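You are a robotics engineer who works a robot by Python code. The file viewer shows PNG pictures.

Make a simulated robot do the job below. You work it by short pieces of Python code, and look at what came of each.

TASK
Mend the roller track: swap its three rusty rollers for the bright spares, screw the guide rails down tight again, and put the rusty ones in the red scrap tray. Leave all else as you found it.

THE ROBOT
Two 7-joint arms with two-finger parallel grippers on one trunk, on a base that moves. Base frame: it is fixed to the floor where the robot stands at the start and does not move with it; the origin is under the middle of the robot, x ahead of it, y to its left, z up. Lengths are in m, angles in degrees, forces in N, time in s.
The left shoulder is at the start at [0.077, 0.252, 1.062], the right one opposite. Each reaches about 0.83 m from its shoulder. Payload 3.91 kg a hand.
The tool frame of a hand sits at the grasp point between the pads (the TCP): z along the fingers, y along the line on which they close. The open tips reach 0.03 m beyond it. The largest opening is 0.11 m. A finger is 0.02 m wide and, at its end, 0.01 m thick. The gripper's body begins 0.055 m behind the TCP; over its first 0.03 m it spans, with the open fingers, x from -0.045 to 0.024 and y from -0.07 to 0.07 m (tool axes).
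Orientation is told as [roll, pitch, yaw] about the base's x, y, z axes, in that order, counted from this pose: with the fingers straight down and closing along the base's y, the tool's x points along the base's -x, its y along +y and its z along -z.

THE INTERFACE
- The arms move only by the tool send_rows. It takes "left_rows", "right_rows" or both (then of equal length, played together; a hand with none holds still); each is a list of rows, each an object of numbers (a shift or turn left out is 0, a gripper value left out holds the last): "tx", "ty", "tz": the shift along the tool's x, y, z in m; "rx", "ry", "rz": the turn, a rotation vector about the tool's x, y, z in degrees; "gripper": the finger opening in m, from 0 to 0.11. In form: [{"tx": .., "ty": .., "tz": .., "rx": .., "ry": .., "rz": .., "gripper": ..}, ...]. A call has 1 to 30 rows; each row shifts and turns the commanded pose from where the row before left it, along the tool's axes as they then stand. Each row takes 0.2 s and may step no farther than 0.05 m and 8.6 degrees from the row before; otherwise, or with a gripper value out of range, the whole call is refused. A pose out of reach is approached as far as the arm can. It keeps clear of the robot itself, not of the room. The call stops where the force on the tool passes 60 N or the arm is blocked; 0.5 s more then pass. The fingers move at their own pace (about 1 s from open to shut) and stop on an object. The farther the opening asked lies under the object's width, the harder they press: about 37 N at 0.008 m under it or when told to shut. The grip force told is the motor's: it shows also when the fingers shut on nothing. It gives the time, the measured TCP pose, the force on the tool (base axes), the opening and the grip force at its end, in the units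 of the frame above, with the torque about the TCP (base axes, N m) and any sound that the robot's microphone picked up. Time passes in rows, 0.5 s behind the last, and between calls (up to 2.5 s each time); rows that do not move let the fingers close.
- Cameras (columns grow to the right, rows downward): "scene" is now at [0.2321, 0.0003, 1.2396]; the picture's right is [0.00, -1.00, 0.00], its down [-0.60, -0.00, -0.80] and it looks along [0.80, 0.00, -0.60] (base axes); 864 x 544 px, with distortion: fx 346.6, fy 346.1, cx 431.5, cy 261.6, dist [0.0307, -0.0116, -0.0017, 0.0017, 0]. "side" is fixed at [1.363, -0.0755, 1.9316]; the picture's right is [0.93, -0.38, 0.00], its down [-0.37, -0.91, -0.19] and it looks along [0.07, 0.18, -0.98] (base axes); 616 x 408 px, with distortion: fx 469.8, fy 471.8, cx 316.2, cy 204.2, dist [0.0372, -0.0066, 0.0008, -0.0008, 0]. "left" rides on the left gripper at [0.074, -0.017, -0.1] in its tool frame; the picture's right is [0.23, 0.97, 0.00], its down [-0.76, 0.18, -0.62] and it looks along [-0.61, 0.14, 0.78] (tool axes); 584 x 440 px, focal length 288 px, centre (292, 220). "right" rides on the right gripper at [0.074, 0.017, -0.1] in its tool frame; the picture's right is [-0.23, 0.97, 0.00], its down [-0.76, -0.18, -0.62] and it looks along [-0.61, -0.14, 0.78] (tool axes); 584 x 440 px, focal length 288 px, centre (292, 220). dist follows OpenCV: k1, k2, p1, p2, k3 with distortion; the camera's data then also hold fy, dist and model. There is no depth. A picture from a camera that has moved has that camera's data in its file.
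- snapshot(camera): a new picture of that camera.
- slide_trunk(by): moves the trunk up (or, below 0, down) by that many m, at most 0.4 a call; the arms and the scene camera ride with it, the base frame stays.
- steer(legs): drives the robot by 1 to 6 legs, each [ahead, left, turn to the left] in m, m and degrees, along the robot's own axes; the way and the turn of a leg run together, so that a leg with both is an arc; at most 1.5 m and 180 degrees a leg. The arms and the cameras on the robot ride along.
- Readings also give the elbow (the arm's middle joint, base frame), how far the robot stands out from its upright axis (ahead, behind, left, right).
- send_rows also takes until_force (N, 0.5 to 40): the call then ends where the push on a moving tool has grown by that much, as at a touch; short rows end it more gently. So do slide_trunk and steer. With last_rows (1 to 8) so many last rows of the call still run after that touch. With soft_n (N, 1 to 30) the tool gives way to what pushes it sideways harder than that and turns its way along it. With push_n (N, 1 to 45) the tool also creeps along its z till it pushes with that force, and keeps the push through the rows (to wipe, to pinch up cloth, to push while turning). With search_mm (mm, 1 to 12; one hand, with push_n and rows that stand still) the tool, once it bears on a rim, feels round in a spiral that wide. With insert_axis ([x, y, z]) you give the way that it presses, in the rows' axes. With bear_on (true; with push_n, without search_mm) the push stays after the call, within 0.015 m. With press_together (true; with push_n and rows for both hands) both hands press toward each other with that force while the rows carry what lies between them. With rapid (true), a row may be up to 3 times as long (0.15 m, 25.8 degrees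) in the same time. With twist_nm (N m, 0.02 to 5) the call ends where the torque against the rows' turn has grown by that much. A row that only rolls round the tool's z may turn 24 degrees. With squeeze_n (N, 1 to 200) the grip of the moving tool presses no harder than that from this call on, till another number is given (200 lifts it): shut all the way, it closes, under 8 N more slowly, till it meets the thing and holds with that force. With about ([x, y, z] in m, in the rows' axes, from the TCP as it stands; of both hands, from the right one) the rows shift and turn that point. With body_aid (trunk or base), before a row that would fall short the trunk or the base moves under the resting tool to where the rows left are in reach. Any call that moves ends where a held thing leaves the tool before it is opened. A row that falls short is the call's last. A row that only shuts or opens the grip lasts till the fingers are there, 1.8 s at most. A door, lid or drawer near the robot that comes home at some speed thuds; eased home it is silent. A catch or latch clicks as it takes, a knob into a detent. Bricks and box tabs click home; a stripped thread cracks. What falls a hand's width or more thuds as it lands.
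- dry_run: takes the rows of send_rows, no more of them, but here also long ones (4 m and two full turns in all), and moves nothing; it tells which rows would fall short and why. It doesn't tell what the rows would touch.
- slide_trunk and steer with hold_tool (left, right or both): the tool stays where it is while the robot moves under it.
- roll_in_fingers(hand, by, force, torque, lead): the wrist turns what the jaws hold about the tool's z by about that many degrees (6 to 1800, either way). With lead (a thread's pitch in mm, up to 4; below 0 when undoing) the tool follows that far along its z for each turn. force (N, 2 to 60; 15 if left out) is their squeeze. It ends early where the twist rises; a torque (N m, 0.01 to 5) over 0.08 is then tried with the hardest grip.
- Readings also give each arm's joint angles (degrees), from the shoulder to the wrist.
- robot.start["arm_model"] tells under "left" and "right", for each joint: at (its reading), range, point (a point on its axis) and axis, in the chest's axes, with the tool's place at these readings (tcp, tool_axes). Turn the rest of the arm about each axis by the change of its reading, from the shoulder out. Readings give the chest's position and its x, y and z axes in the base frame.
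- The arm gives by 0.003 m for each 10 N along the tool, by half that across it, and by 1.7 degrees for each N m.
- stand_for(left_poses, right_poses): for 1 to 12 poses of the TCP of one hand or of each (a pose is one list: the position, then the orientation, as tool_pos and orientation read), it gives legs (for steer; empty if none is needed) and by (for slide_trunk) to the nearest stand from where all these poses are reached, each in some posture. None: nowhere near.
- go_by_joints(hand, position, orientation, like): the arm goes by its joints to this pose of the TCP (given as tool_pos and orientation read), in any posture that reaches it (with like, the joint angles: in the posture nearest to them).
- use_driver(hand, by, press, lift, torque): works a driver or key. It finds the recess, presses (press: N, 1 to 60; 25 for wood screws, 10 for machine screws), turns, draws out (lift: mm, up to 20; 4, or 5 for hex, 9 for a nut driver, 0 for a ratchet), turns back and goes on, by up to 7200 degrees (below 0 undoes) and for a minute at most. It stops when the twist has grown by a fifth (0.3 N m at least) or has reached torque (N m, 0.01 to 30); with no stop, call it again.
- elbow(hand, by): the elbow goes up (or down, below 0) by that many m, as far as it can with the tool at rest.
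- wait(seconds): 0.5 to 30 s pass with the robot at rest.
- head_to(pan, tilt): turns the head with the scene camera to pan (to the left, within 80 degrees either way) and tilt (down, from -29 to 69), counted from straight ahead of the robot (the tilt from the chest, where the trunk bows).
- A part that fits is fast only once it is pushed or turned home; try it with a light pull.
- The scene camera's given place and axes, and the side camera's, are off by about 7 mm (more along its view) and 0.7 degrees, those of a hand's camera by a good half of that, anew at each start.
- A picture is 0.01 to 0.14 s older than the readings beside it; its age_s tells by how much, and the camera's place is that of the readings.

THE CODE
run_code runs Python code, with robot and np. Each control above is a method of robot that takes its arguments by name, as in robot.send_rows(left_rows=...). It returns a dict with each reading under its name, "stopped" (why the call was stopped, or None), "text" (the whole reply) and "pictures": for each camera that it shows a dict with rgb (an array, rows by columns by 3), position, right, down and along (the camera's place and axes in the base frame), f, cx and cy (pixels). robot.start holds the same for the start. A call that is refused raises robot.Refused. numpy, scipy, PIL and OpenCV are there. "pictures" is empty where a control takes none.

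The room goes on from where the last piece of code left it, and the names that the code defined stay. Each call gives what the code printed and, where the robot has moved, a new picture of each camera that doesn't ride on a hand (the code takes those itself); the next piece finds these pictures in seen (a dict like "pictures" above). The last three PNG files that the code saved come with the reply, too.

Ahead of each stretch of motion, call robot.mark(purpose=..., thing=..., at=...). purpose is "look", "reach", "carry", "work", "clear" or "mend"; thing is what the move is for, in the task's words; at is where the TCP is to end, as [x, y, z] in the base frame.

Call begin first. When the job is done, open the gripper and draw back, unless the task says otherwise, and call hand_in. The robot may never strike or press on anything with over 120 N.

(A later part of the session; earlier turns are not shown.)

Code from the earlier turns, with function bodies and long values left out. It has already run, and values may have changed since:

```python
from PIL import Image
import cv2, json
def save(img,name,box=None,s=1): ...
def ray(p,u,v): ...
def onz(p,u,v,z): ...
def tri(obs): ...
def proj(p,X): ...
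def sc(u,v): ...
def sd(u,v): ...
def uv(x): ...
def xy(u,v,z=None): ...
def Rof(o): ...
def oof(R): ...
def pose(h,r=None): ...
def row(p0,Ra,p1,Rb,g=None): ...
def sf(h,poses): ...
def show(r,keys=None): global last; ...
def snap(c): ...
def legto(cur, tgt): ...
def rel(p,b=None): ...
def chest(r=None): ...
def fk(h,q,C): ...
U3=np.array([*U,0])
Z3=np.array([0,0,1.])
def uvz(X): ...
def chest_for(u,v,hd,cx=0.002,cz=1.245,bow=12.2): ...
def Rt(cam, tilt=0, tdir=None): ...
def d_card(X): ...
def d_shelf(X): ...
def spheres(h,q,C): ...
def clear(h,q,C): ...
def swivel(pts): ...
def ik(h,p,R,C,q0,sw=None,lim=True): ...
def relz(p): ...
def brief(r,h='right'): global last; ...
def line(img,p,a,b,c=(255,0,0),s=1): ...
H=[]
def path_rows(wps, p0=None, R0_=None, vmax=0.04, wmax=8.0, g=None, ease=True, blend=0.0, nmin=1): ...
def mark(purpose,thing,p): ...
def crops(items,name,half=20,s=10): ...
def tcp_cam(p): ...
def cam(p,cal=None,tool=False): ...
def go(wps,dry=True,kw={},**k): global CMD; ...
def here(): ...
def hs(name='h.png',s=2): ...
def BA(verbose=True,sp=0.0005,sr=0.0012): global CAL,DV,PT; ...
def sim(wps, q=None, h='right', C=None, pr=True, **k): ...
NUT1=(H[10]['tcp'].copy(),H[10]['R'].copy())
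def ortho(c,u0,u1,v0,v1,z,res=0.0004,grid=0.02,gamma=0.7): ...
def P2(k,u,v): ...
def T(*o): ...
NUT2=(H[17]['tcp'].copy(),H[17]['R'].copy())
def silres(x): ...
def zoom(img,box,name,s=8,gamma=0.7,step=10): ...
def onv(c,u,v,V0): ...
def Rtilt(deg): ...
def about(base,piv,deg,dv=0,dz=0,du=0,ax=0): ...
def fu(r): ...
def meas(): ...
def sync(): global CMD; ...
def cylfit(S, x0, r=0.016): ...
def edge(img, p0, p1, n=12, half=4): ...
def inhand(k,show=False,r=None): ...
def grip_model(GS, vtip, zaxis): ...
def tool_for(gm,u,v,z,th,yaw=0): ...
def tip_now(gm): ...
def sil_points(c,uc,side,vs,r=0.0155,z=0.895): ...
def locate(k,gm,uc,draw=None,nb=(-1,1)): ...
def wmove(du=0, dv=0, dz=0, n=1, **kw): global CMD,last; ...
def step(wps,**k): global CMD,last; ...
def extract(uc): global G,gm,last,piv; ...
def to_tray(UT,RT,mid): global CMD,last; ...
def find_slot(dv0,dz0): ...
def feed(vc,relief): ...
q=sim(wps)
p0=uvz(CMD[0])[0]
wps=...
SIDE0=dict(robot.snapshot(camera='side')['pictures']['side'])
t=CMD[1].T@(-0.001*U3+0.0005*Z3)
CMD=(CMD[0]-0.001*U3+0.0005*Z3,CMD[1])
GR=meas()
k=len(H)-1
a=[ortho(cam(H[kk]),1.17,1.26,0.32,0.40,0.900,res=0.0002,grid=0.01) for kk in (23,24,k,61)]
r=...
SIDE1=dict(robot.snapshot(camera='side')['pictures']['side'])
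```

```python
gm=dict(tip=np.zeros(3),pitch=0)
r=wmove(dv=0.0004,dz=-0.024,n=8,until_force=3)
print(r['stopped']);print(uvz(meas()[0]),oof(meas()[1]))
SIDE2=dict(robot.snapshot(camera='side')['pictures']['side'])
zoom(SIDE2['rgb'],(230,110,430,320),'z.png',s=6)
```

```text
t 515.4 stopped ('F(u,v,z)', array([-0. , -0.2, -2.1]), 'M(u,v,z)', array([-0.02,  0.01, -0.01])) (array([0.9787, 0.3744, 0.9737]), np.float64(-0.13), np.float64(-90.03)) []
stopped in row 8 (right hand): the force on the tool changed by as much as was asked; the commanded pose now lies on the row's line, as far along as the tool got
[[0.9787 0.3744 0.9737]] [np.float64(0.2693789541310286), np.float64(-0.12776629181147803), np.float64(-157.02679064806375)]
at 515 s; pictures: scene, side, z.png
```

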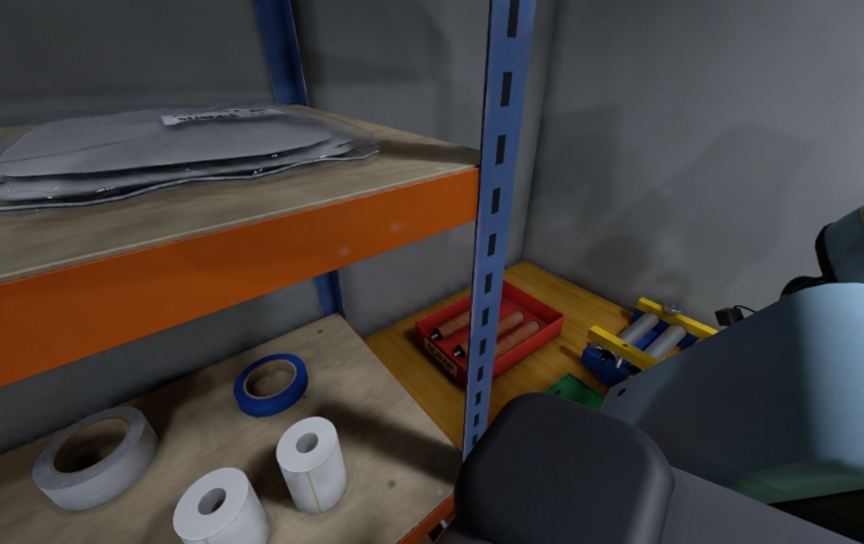

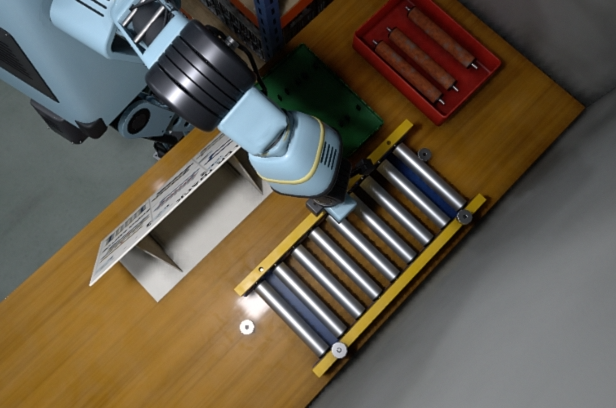

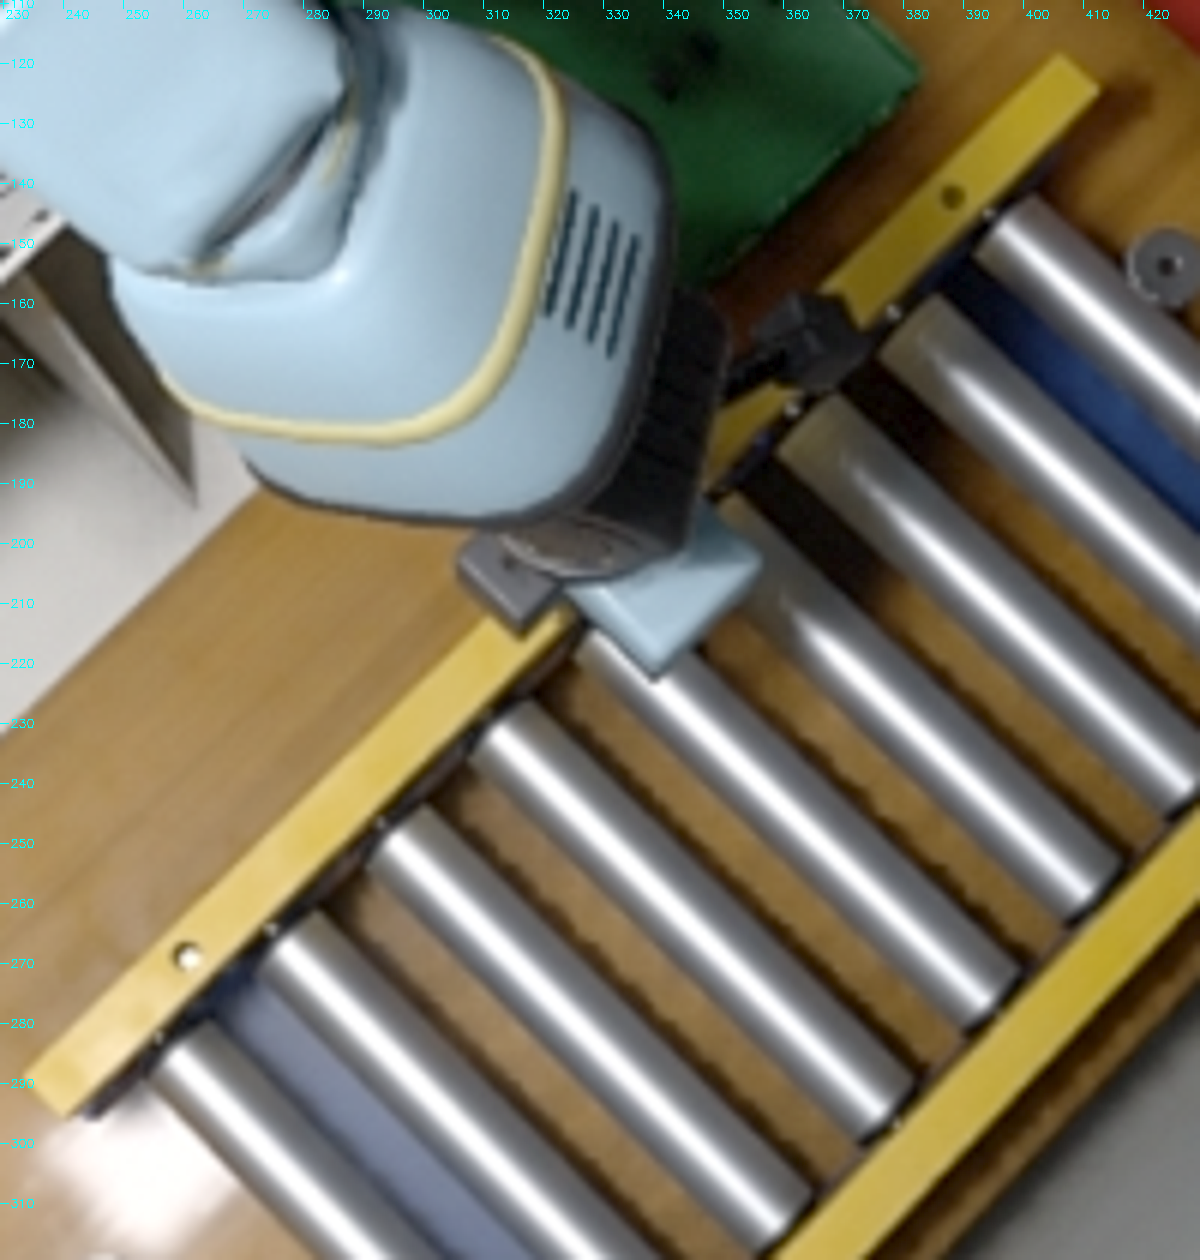

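```python
S2a=[dict(robot.snapshot(camera='side')['pictures']['side'])['rgb'].astype(float) for i in range(4)]
im=np.mean(S2a+[SIDE2['rgb'].astype(float)],0)
crops([(SIDE0['rgb'],(261.3,269.5)),(SIDE0['rgb'],(385.6,145.7)),(im,(260.6,268.7)),(im,(388.2,142.2))],'c.png',half=8,s=25)
for nm,px,z in (('NL',(261.3,269.5),0.9306),('NLh',(260.6,268.7),0.9525),('FL',(385.6,145.7),0.9306),('FLh',(388.2,142.2),0.9525)):
    print(nm,uvz(onz(SIDE0,*px,z))[0])
hs('h.png')
k=len(H)-1
a=[ortho(cam(H[kk]),0.86,1.07,0.34,0.44,0.900,res=0.0003,grid=0.01) for kk in (20,21,k-1,k)]
Image.fromarray(np.vstack([np.hstack(a[:2]),np.hstack(a[2:])])).save('o.png')
```

```text
NL [0.7837 0.3782 0.9306]
NLh [0.7847 0.3787 0.9525]
FL [1.1673 0.3791 0.9306]
FLh [1.1695 0.3804 0.9525]
H 65 [0.9781 0.3747 0.9735] [   0.34   -0.06 -156.95]
at 515 s; pictures: c.png, h.png, o.png
```

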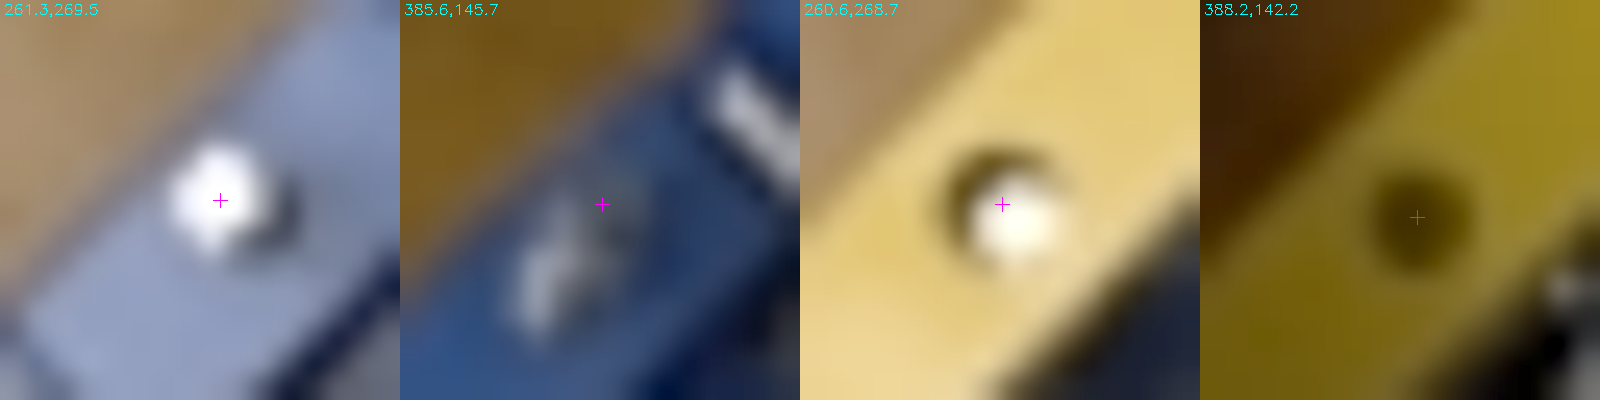

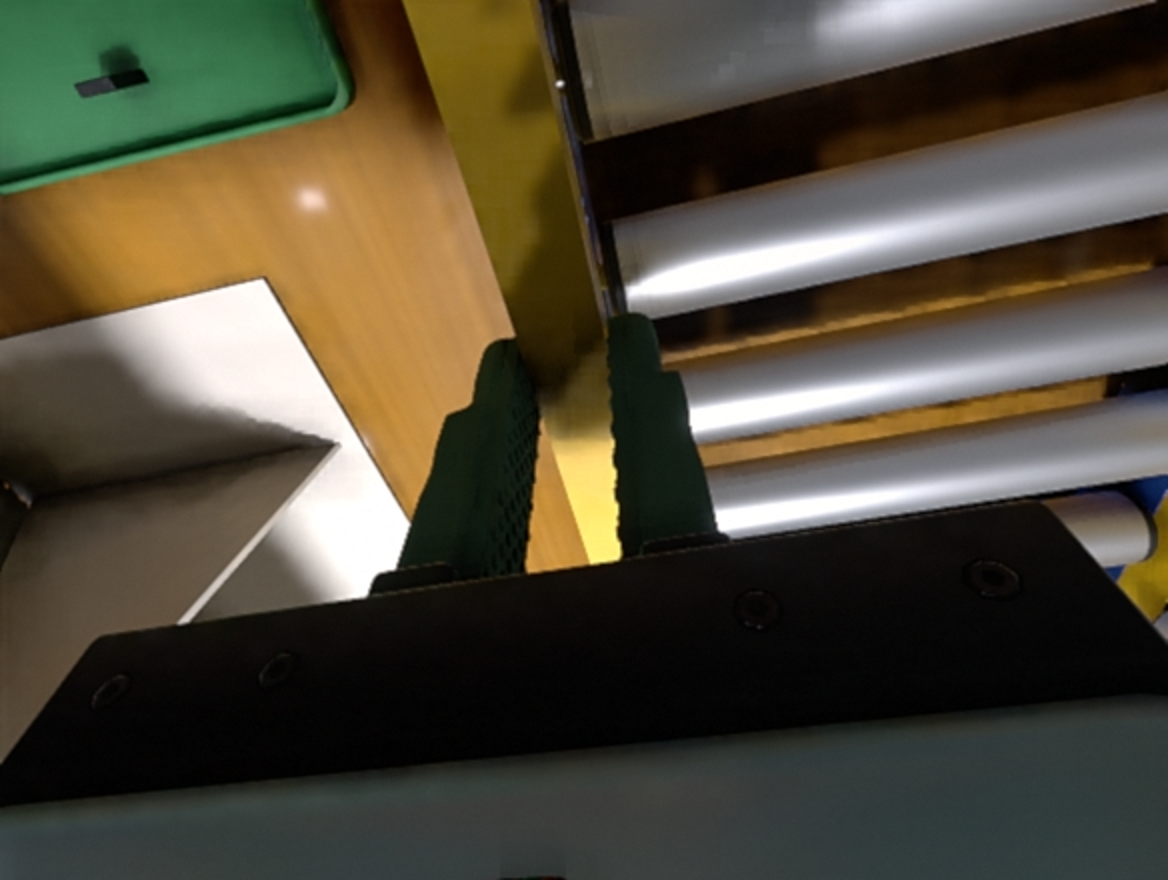

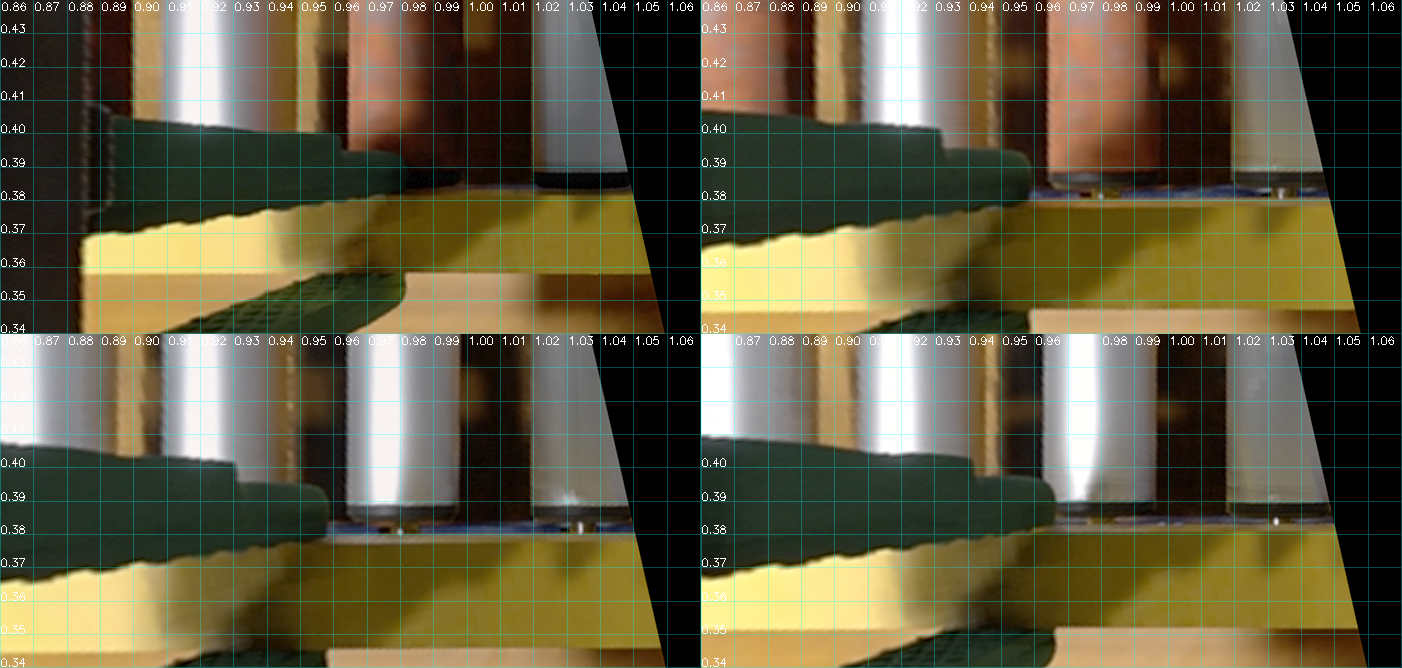

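```python
r=wmove(du=-0.0013,dv=-0.0012,n=1)
r=wmove(dz=-0.008,n=4,until_force=4)
print(r['stopped']);print(uvz(meas()[0]),oof(meas()[1]))
if not r['stopped'] and abs(r['right_ft_force'][2]+2)<2.5:
    r=wmove(dz=-0.028,n=7,until_force=6)
    print(r['stopped']);print(uvz(meas()[0]),oof(meas()[1]))
SIDE2=dict(robot.snapshot(camera='side')['pictures']['side'])
zoom(SIDE2['rgb'],(230,110,430,320),'z.png',s=6)
```

```text
t 515.9 ok ('F(u,v,z)', array([ 0.2, -0.1, -1.2]), 'M(u,v,z)', array([ 0.01,  0.08, -0.03])) (array([0.9759, 0.3735, 0.9734]), np.float64(-0.16), np.float64(-90.08)) []
t 517.2 stopped ('F(u,v,z)', array([ 1.5, -0.9, -2.4]), 'M(u,v,z)', array([-0.  ,  0.03,  0.  ])) (array([0.977 , 0.3724, 0.9689]), np.float64(-0.15), np.float64(-90.03)) []
stopped in row 4 (right hand): the force on the tool changed by as much as was asked; the commanded pose now lies on the row's line, as far along as the tool got
[[0.977  0.3724 0.9689]] [np.float64(0.26391344901292263), np.float64(-0.15391540903603668), np.float64(-157.0264338516858)]
at 517 s; pictures: scene, side, z.png
```

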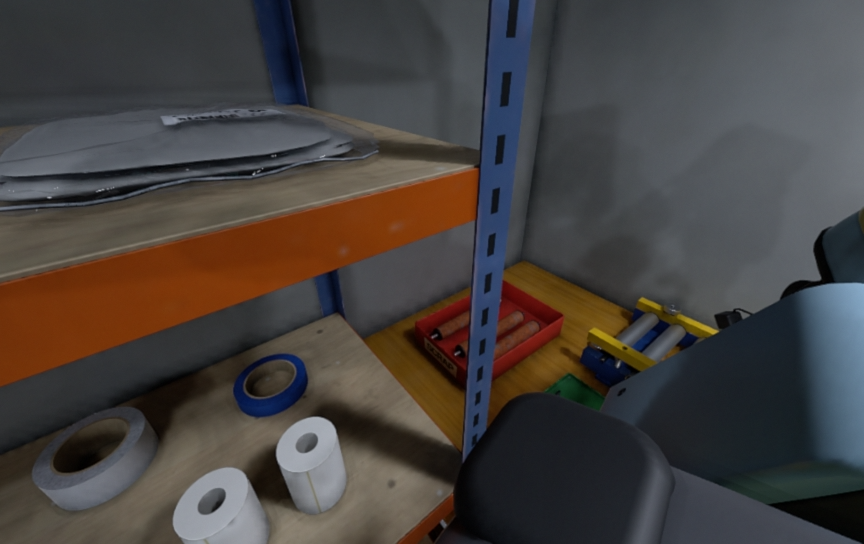

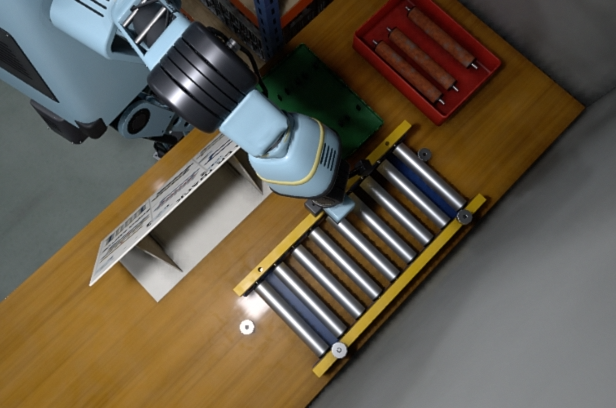

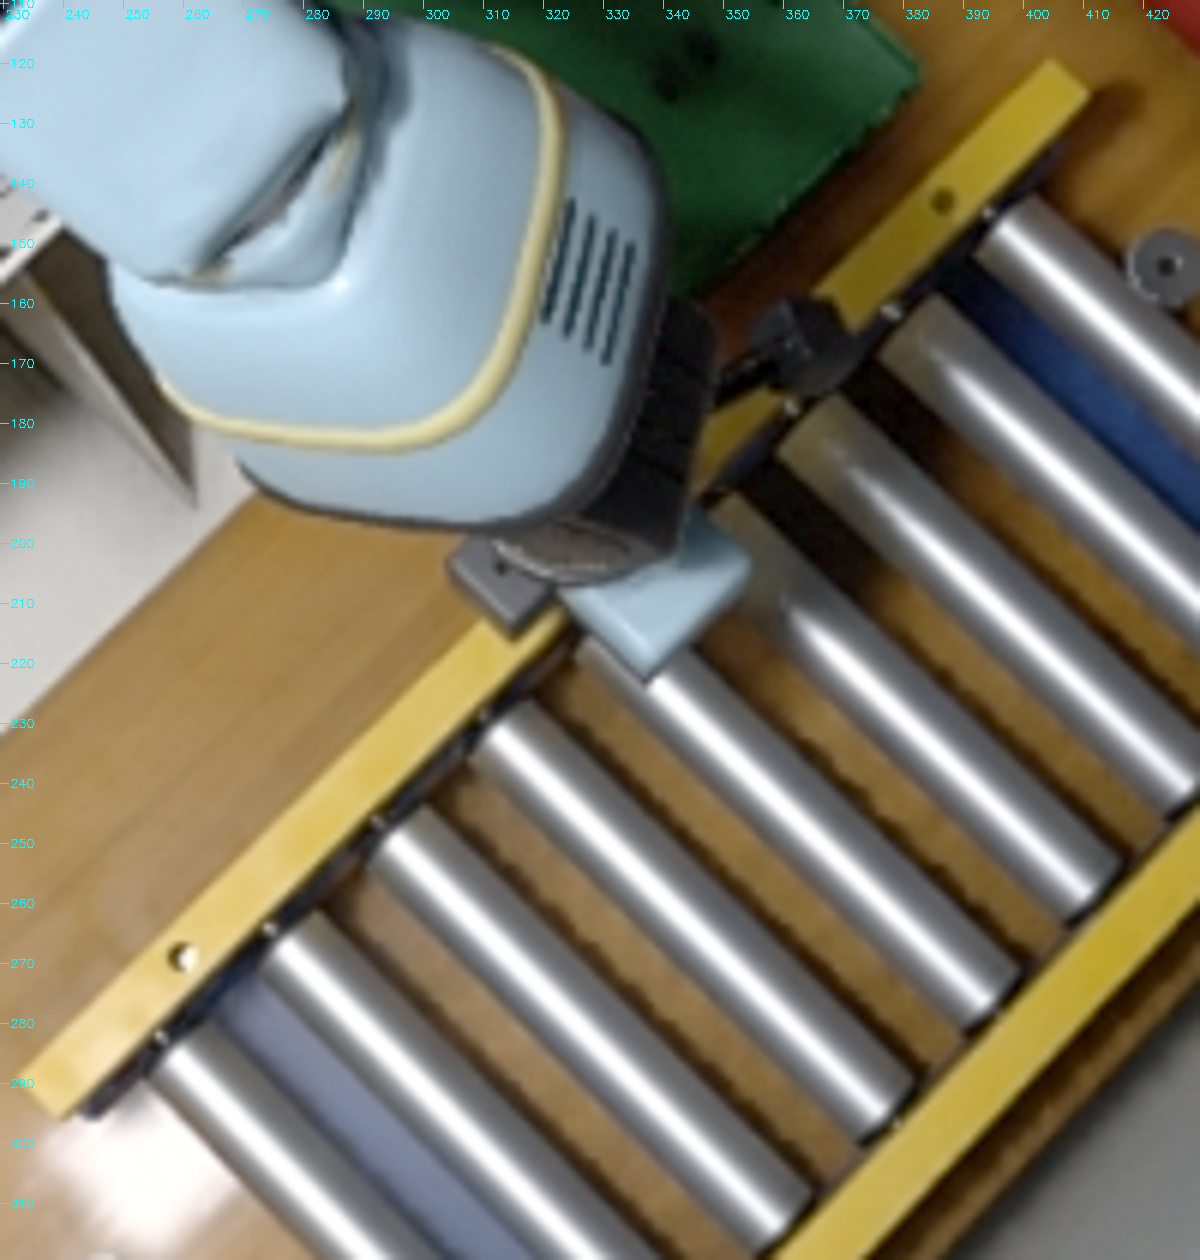

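```python
r=wmove(du=0.0008,dz=-0.001,n=1)
r=wmove(dz=-0.029,n=8,until_force=8)
print(r['stopped']);print(uvz(meas()[0]),oof(meas()[1]))
SIDE2=dict(robot.snapshot(camera='side')['pictures']['side'])
zoom(SIDE2['rgb'],(230,110,430,320),'z.png',s=6)
```

```text
t 517.6 ok ('F(u,v,z)', array([ 0.1, -0.7, -3.1]), 'M(u,v,z)', array([ 0.  , -0.01, -0.02])) (array([0.9763, 0.3719, 0.968 ]), np.float64(-0.24), np.float64(-90.03)) []
t 519.6 ok ('F(u,v,z)', array([-1.2, -0.5,  1.9]), 'M(u,v,z)', array([0.04, 0.05, 0.09])) (array([0.9778, 0.3726, 0.9401]), np.float64(-0.11), np.float64(-90.0)) []
None
[[0.9778 0.3726 0.9401]] [np.float64(0.19701999399830417), np.float64(-0.1060688477186642), np.float64(-157.00322124764895)]
at 520 s; pictures: scene, side, z.png
```

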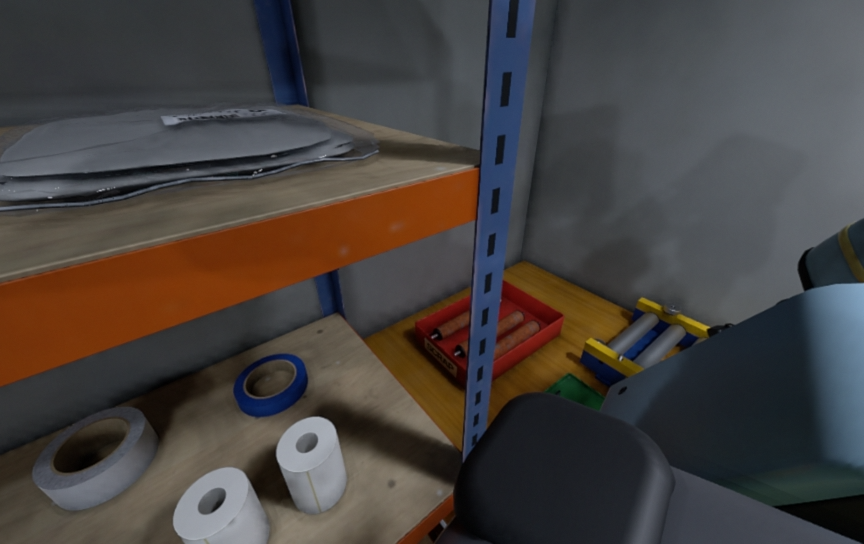

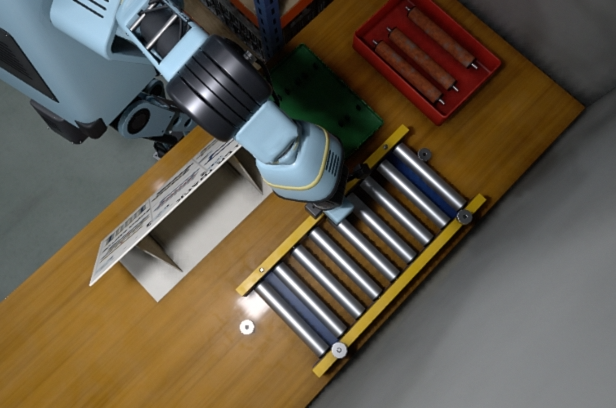

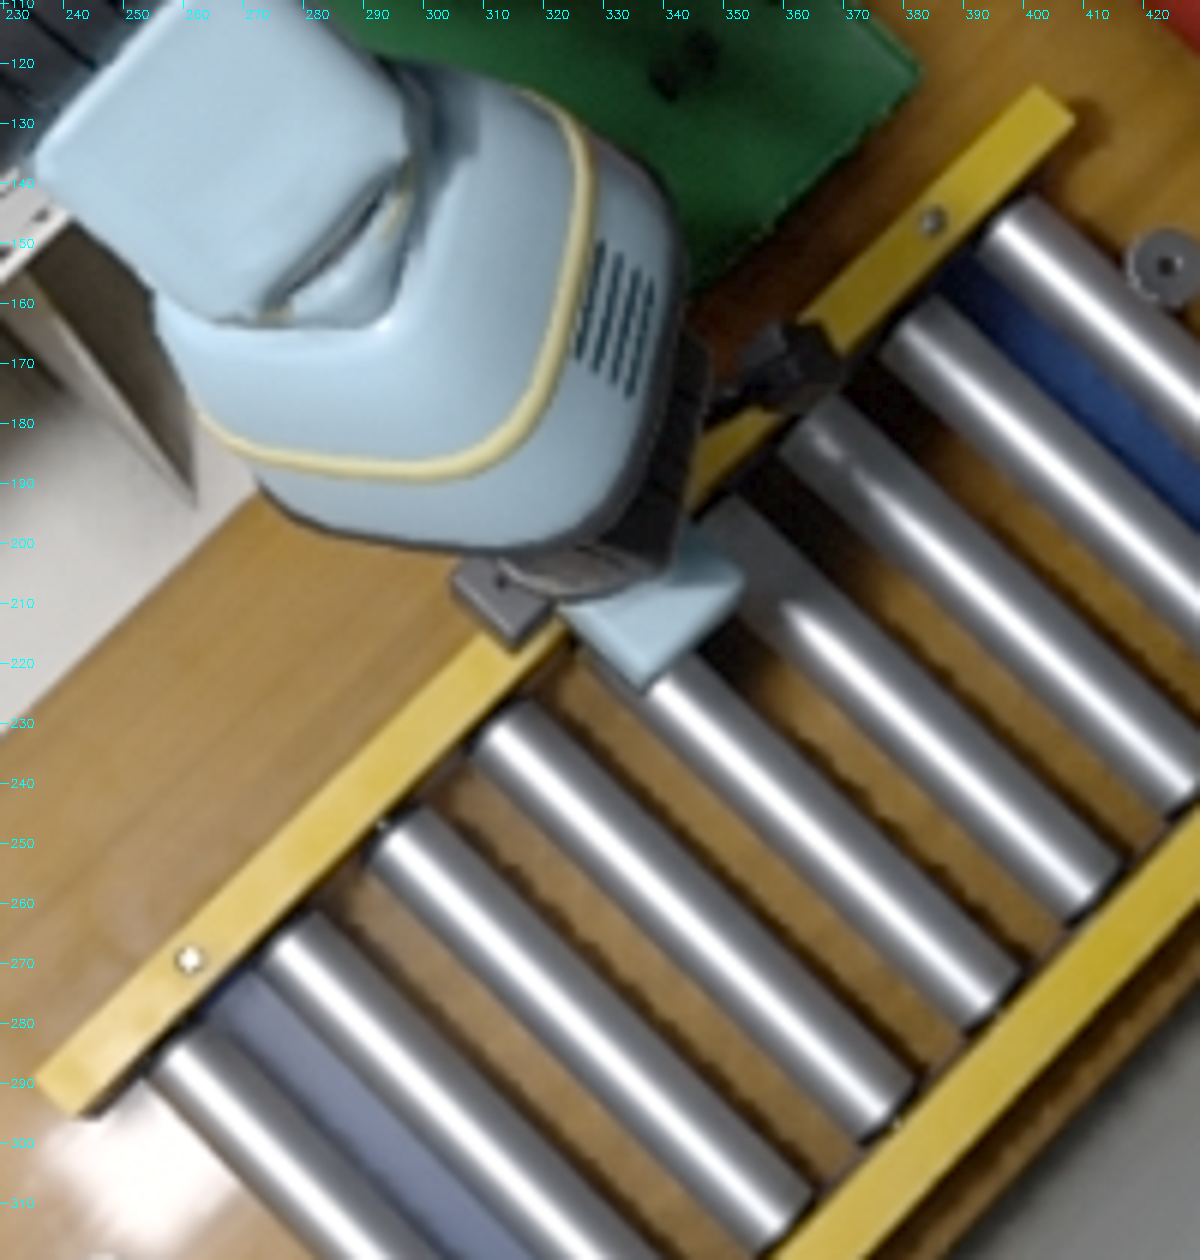

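```python
print(type(NUT2),type(NUT1))
for N in (NUT1,NUT2):
    if isinstance(N,dict): print(uvz(N['tcp']),oof(N['R']),N['w'])
    else: print(uvz(N[0]),oof(N[1]))
for kk in range(0,19): print(kk,uvz(H[kk]['tcp'])[0],np.round(oof(H[kk]['R']),2),H[kk]['w'])
sync()
p0=uvz(CMD[0])[0]
wps=[(xy(p0[0],p0[1],0.975),Rt(0),0.046),(xy(1.05,0.385,0.99),Rt(0),0.046),(xy(1.21,0.435,0.99),Rt(0),0.046),(xy(1.2414,0.4421,0.95),Rt(0),0.046)]
q=sim(wps+[(xy(1.2414,0.4421,0.8834),Rt(0))])
q=sim([(xy(1.2414,0.4421,0.96),Rt(0)),(xy(1.2,0.40,1.01),Rt(70)),(xy(1.1705,0.373,1.005),Rt(135)),(xy(1.1705,0.373,0.96),Rt(135)),(xy(1.1705,0.373,0.96),Rt(60)),(xy(1.1705,0.373,0.96),Rt(-20))],q=q)
```

```text
<class 'tuple'> <class 'tuple'>
[[0.6759 0.4302 0.8825]] [np.float64(0.04493902242956195), np.float64(-0.13293370406517818), np.float64(-136.87042596929118)]
[[1.2414 0.4421 0.8834]] [np.float64(0.09134047158142816), np.float64(-0.03811950075735819), np.float64(-157.03897709301478)]
Traceback (most recent call last):
  File "code118", line 5, in <module>
    for kk in range(0,19): print(kk,uvz(H[kk]['tcp'])[0],np.round(oof(H[kk]['R']),2),H[kk]['w'])
                                                                                     ~~~~~^^^^^
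KeyError: 'w'
at 520 s; pictures: none, as the robot has not moved
```

```python
for kk in range(0,19):
    t,R_=tcp_cam(H[kk]);print(kk,uvz(t)[0],np.round(oof(R_),2),H[kk].get('w'))
sync()
p0=uvz(CMD[0])[0]
wps=[(xy(p0[0],p0[1],0.975),Rt(0),0.046),(xy(1.05,0.385,0.99),Rt(0),0.046),(xy(1.21,0.435,0.99),Rt(0),0.046),(xy(1.2414,0.4421,0.95),Rt(0),0.046)]
q=sim(wps+[(xy(1.2414,0.4421,0.8834),Rt(0))])
q=sim([(xy(1.2414,0.4421,0.96),Rt(0)),(xy(1.2,0.40,1.01),Rt(70)),(xy(1.1705,0.373,1.005),Rt(135)),(xy(1.1705,0.373,0.96),Rt(135)),(xy(1.1705,0.373,0.96),Rt(60)),(xy(1.1705,0.373,0.96),Rt(-20))],q=q)
```

```text
0 [0.819  0.3785 1.2104] [  -0.2     0.15 -101.62] None
1 [0.7857 0.3695 1.0973] [  -0.12    0.1  -141.89] None
2 [0.7869 0.3703 1.0114] [  -0.08    0.17 -176.81] 0.0493
3 [0.7857 0.371  0.9532] [  0.36   0.03 177.61] 0.0459
4 [0.7857 0.371  0.9532] [  0.36   0.03 177.61] 0.0459
5 [0.7852 0.3722 0.9542] [   0.06   -0.07 -176.39] 0.029
6 [0.786  0.3725 0.9535] [  -0.09   -0.18 -156.22] 0.029
7 [0.7875 0.3715 0.9548] [   0.61   -0.4  -156.02] 0.0452
8 [0.7867 0.3727 0.9589] [  0.16   0.3  167.42] 0.0449
9 [0.7847 0.3722 0.9653] [ -0.13  -0.04 -32.51] 0.031
10 [0.6759 0.4302 0.8825] [   0.04   -0.13 -136.87] 0.0305
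11 [0.713  0.4303 1.0385] [   0.23    0.29 -137.37] 0.0455
12 [1.1735 0.36   1.0381] [   0.23    0.35 -106.22] 0.0455
13 [1.1715 0.3712 0.953 ] [ -0.     0.   177.88] 0.0455
14 [1.1717 0.374  0.9559] [  0.33  -0.56 -22.22] 0.0471
15 [1.1708 0.3727 0.9581] [  0.62   0.19 -21.92] 0.0484
16 [1.1698 0.3733 0.9648] [  -0.37    0.37 -153.13] 0.0316
17 [1.2414 0.4421 0.8834] [   0.09   -0.04 -157.04] 0.0308
18 [1.147  0.3866 0.9881] [   0.16   -0.02 -157.12] 0.046
   synced [0.9778 0.3726 0.9401] [   0.2    -0.11 -157.  ]
  sim [0.978 0.373 0.975] [  39.  135. -107.  107.  -34.   27.  -58.] sw -15 clr [0.105 0.147 0.189] worst [0.099 0.147 0.189] margin 12
  sim [1.05  0.385 0.99 ] [ 32. 131. -94. 103. -33.  32. -51.] sw -17 clr [0.117 0.147 0.177] worst [0.099 0.147 0.177] margin 12
  sim [1.21  0.435 0.99 ] [ 17. 114. -64.  73. -38.  51. -40.] sw -28 clr [0.14  0.143 0.127] worst [0.099 0.143 0.127] margin 12
  sim [1.241 0.442 0.95 ] [ 11. 105. -53.  63. -44.  54. -37.] sw -35 clr [0.105 0.139 0.12 ] worst [0.099 0.139 0.12 ] margin 12
  sim [1.241 0.442 0.883] [  9.  94. -48.  57. -52.  53. -36.] sw -41 clr [0.063 0.139 0.12 ] worst [0.063 0.139 0.12 ] margin 12
  sim [1.241 0.442 0.96 ] [ 11. 106. -53.  64. -43.  54. -37.] sw -34 clr [0.111 0.139 0.12 ] worst [0.072 0.139 0.12 ] margin 41
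  sim [1.2  0.4  1.01] [ 30. 119. -69.  85. -49.  51. -99.] sw -36 clr [0.15  0.147 0.178] worst [0.072 0.139 0.12 ] margin 28
  sim [1.17  0.373 1.005] [  43.  122.  -77.   96.  -60.   51. -156.] sw -43 clr [0.138 0.147 0.194] worst [0.072 0.139 0.12 ] margin 16
  sim [1.17  0.373 0.96 ] [  43.  117.  -81.   94.  -61.   46. -155.] sw -40 clr [0.125 0.147 0.194] worst [0.072 0.139 0.12 ] margin 16
  sim [1.17  0.373 0.96 ] [ 28. 119. -75.  94. -50.  40. -87.] sw -30 clr [0.133 0.147 0.2  ] worst [0.072 0.139 0.12 ] margin 16
  sim [1.17  0.373 0.96 ] [  9. 122. -69.  94. -29.  33. -21.] sw -15 clr [0.145 0.14  0.191] worst [0.072 0.139 0.12 ] margin 16
at 520 s; pictures: none, as the robot has not moved
```

```python
mark('clear','guide rail',xy(p0[0],p0[1],0.975))
r=robot.send_rows(right_rows=[dict(gripper=0.034),{}]);brief(r)
r=go([(xy(p0[0],p0[1],0.972),Rt(0),0.046)],vmax=0.02,ease=False)
mark('reach','rail nut',NUT2[0])
r=go([(xy(1.05,0.385,0.99),Rt(0),0.046),(xy(1.21,0.435,0.99),Rt(0),0.046),(xy(1.2414,0.4421,0.93),Rt(0),0.046)],vmax=0.035,blend=0.7)
hs('h.png');k=len(H)-1
Image.fromarray(ortho(cam(H[k]),1.20,1.28,0.40,0.48,0.867,res=0.0001,grid=0.01)).save('o.png')
```

```text
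t 520.8 stop None | uvz [0.9781 0.3722 0.9411] o [0.2, -0.2, -157.1] F [-0.3, 0.3, -0.8] M [0.01, 0.02, -0.03] w 0.0345 0.0
   q [  39.7  129.6 -109.6  106.4  -34.8   22.3  -57.4] sw -13 clr [0.095 0.147 0.192]
   >> right joints allow a turn about the tool's z of: [310.0, -140.0]
   >> stops so far: 2, the hardest at 96 N
t 521.8 stop None | uvz [0.9777 0.3713 0.9715] o [0.2, -0.2, -157.1] F [0.4, 0.2, -0.2] M [-0.03, 0.0, -0.03] w 0.0462 0.0
   q [  38.5  134.3 -107.   108.2  -34.6   25.6  -57.7] sw -14 clr [0.101 0.147 0.192]
   >> right joints allow a turn about the tool's z of: [310.0, -140.0]
   >> stops so far: 2, the hardest at 96 N
t 524.1 stop None | uvz [1.2409 0.4417 0.9322] o [0.1, -0.2, -157.1] F [-0.4, -0.6, 0.1] M [-0.02, -0.02, -0.01] w 0.0462 0.0
   q [  9.  102.3 -51.2  62.5 -46.3  53.  -35.9] sw -36 clr [0.095 0.139 0.122]
   >> right joints allow a turn about the tool's z of: [250.0, -140.0]
   >> stops so far: 2, the hardest at 96 N
H 66 [1.2418 0.4419 0.93  ] [   0.13   -0.17 -157.01]
at 524 s; pictures: scene, side, h.png, o.png
```

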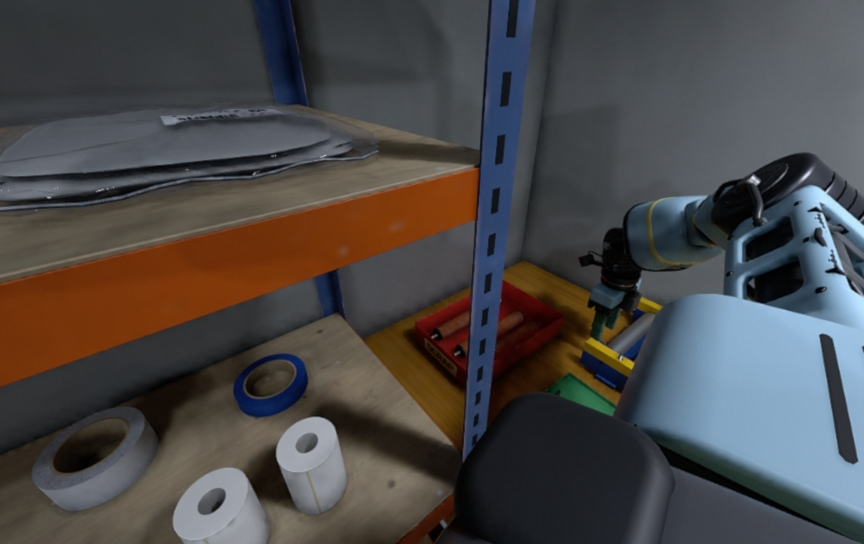

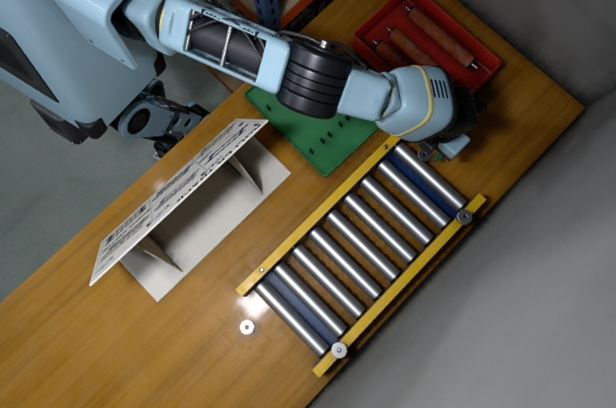

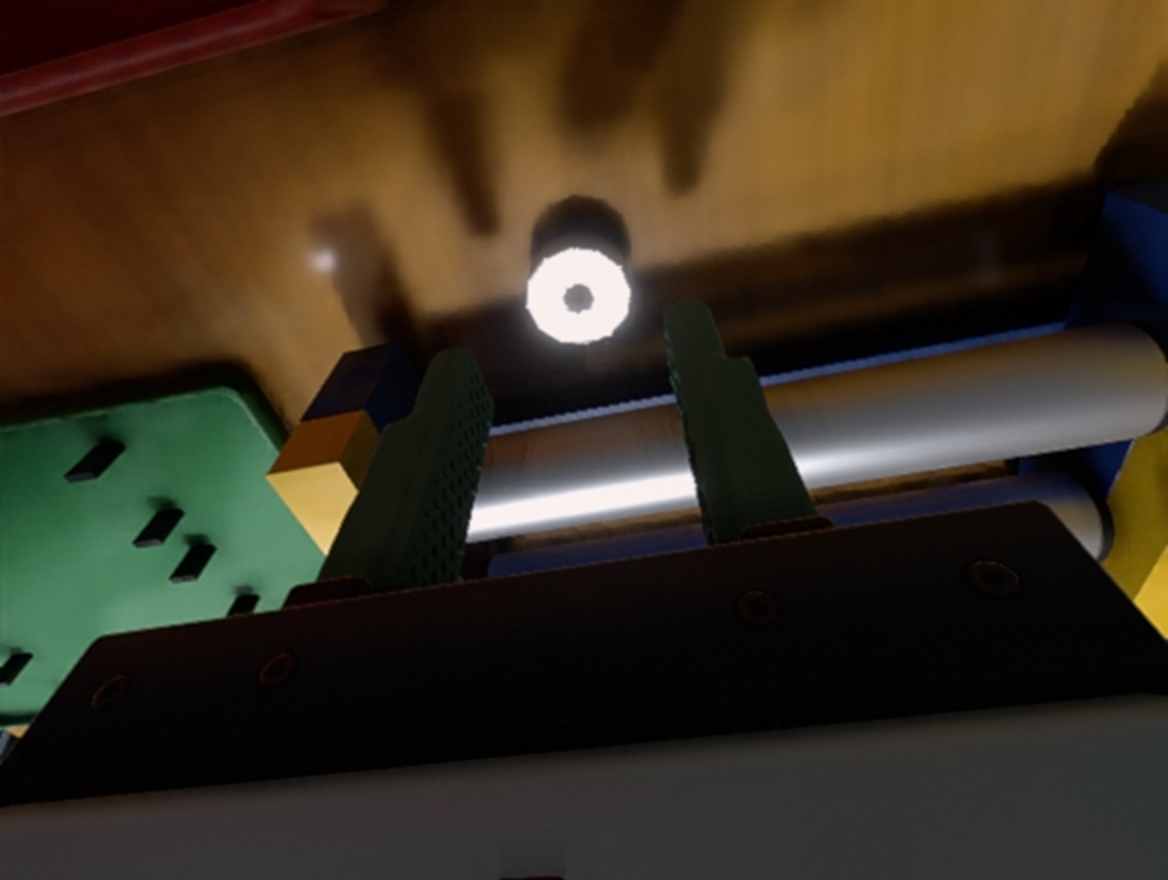

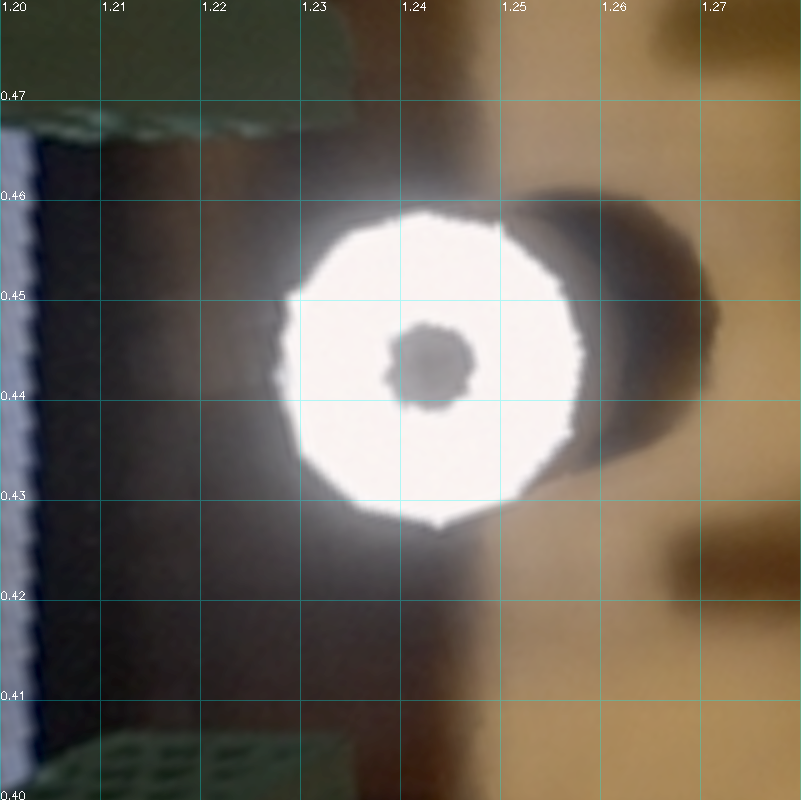

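```python
sync()
r=go([(xy(1.2427,0.4431,0.90),Rt(12),0.042)],vmax=0.012,wmax=5)
sync()
r=go([(xy(1.2427,0.4431,0.8835),Rt(12))],vmax=0.005,kw=dict(until_force=8),ease=False)
hs('h.png');k=len(H)-1
def nutview(k,zt=0.016,name='o.png',half=0.025,res=0.0001):
    # view of the plane z_tool=zt in tool axes: x to the right, y upward
    ct=cam(H[k],tool=True);xs=np.arange(-half,half,res);ys=np.arange(half,-half,-res);xx,yy=np.meshgrid(xs,ys)
    m=proj(ct,np.stack([xx,yy,np.full_like(xx,zt)],-1).reshape(-1,3)).reshape(len(ys),len(xs),2).astype(np.float32)
    a=cv2.remap(np.asarray(H[k]['rgb']).astype(np.uint8),m[...,0],m[...,1],cv2.INTER_CUBIC);a=(255*(a/255.)**0.7).astype(np.uint8).copy();c=int(half/res)
    for rr in (0.0045,0.0155): cv2.circle(a,(c,c),int(rr/res),(255,0,255),1)
    cv2.drawMarker(a,(c,c),(255,0,255),cv2.MARKER_CROSS,20,1);cv2.putText(a,f'H{k} z{zt:.4f}',(3,14),0,.5,(0,255,255),1)
    if name: Image.fromarray(a).save(name)
    return a
Image.fromarray(np.hstack([nutview(k,H[k]['tcp'][2]-0.867,None),nutview(16,0.016,None),nutview(17,0.0164,None)])).save('o.png')
```

```text
synced [1.2413 0.4418 0.9306] [   0.12   -0.19 -157.06]
t 525.4 stop None | uvz [1.2425 0.4417 0.8978] o [0.1, 0.1, -145.0] F [-0.5, 0.3, -0.1] M [0.03, 0.01, -0.02] w 0.0427 0.1
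   q [  9.6  96.8 -49.3  58.6 -50.5  52.9 -47.7] sw -40 clr [0.073 0.139 0.119]
   >> right joints allow a turn about the tool's z of: [260.0, -120.0]
   >> stops so far: 2, the hardest at 96 N
   synced [1.2421 0.4425 0.8979] [   0.03    0.19 -144.97]
t 526.3 stop None | uvz [1.244  0.4438 0.8855] o [0.0, 0.1, -145.0] F [0.3, -0.2, 0.7] M [0.04, 0.01, -0.02] w 0.0427 0.2
   q [  9.6  94.3 -47.9  56.5 -52.6  53.2 -47.6] sw -42 clr [0.062 0.139 0.118]
   >> right joints allow a turn about the tool's z of: [220.0, -120.0]
   >> stops so far: 2, the hardest at 96 N
H 67 [1.243  0.4439 0.8845] [  -0.13    0.26 -144.91]
at 526 s; pictures: scene, side, h.png, o.png
```

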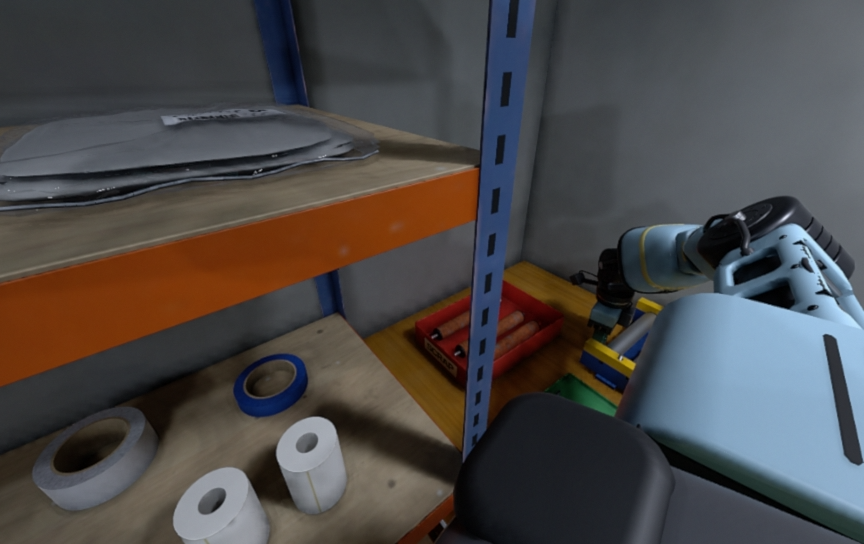

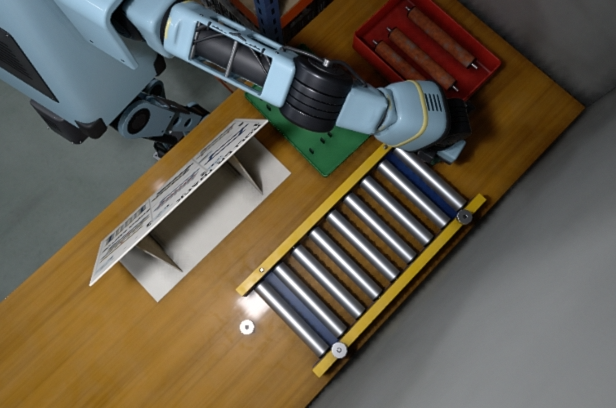

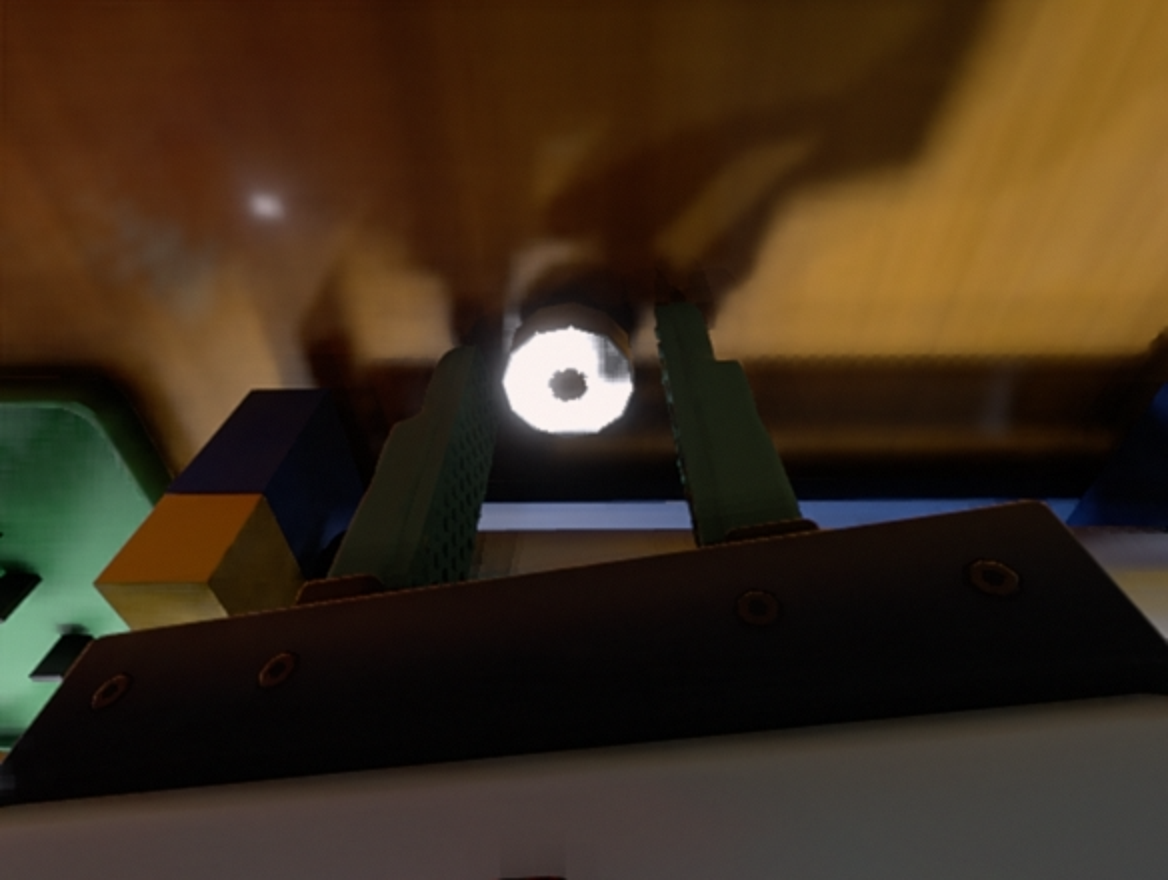

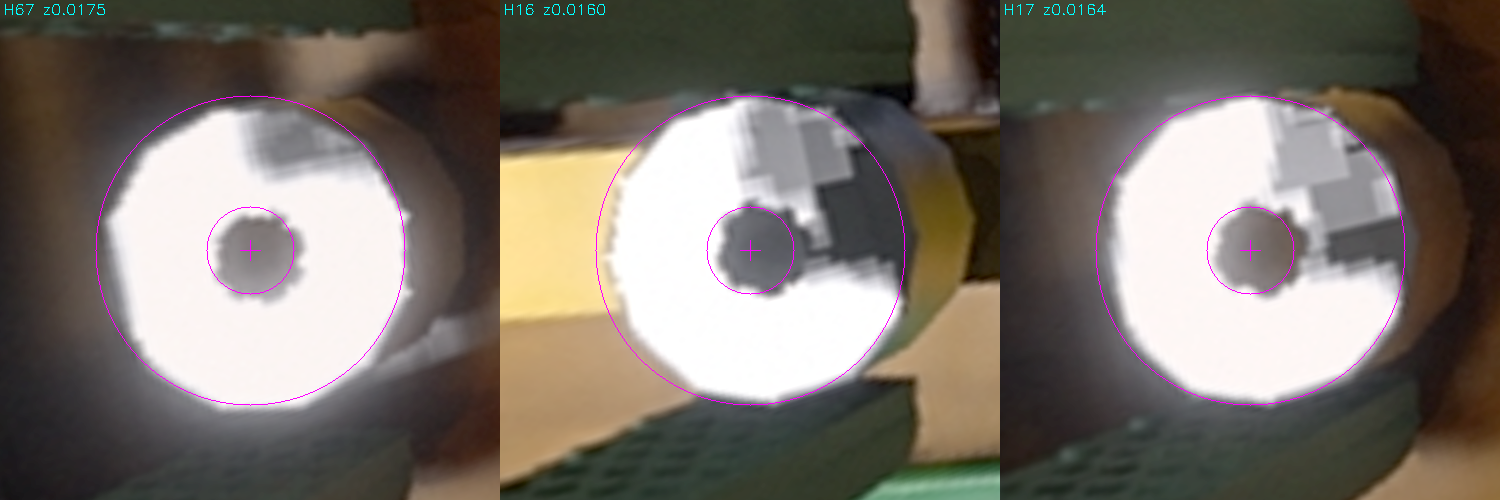

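```python
ct=cam(H[k],tool=True);print(proj(ct,[0,0,0.016]),proj(ct,[0,0,0.0175]))
r=robot.send_rows(right_rows=[dict(tx=0.0008,ty=-0.0004,tz=0.0006,gripper=0.0),{},{},{},{}]);brief(r);print(fu(r))
CMD=(CMD[0]+CMD[1]@np.array([0.0008,-0.0004,0.0006]),CMD[1])
hs('h.png');k=len(H)-1;GN=meas();print(uvz(GN[0]))
nutview(k,GN[0][2]-0.867);
```

```text
[[285.579  195.2258]] [[285.6436 193.4606]]
t 527.4 stop None | uvz [1.2438 0.4426 0.8857] o [0.1, 0.1, -145.0] F [0.0, -0.2, 2.1] M [-0.03, 0.04, -0.02] w 0.0287 37.4
   q [  9.6  94.3 -47.8  56.7 -53.   53.2 -47.3] sw -42 clr [0.063 0.139 0.119]
   >> right joints allow a turn about the tool's z of: [220.0, -120.0]
   >> stops so far: 2, the hardest at 96 N
('F(u,v,z)', array([-0.1,  0.2,  2.1]), 'M(u,v,z)', array([-0.01, -0.05, -0.02]))
H 68 [1.2423 0.4421 0.8843] [   0.06    0.19 -144.84]
[[1.243  0.4423 0.8846]]
at 527 s; pictures: scene, side, h.png, o.png
```

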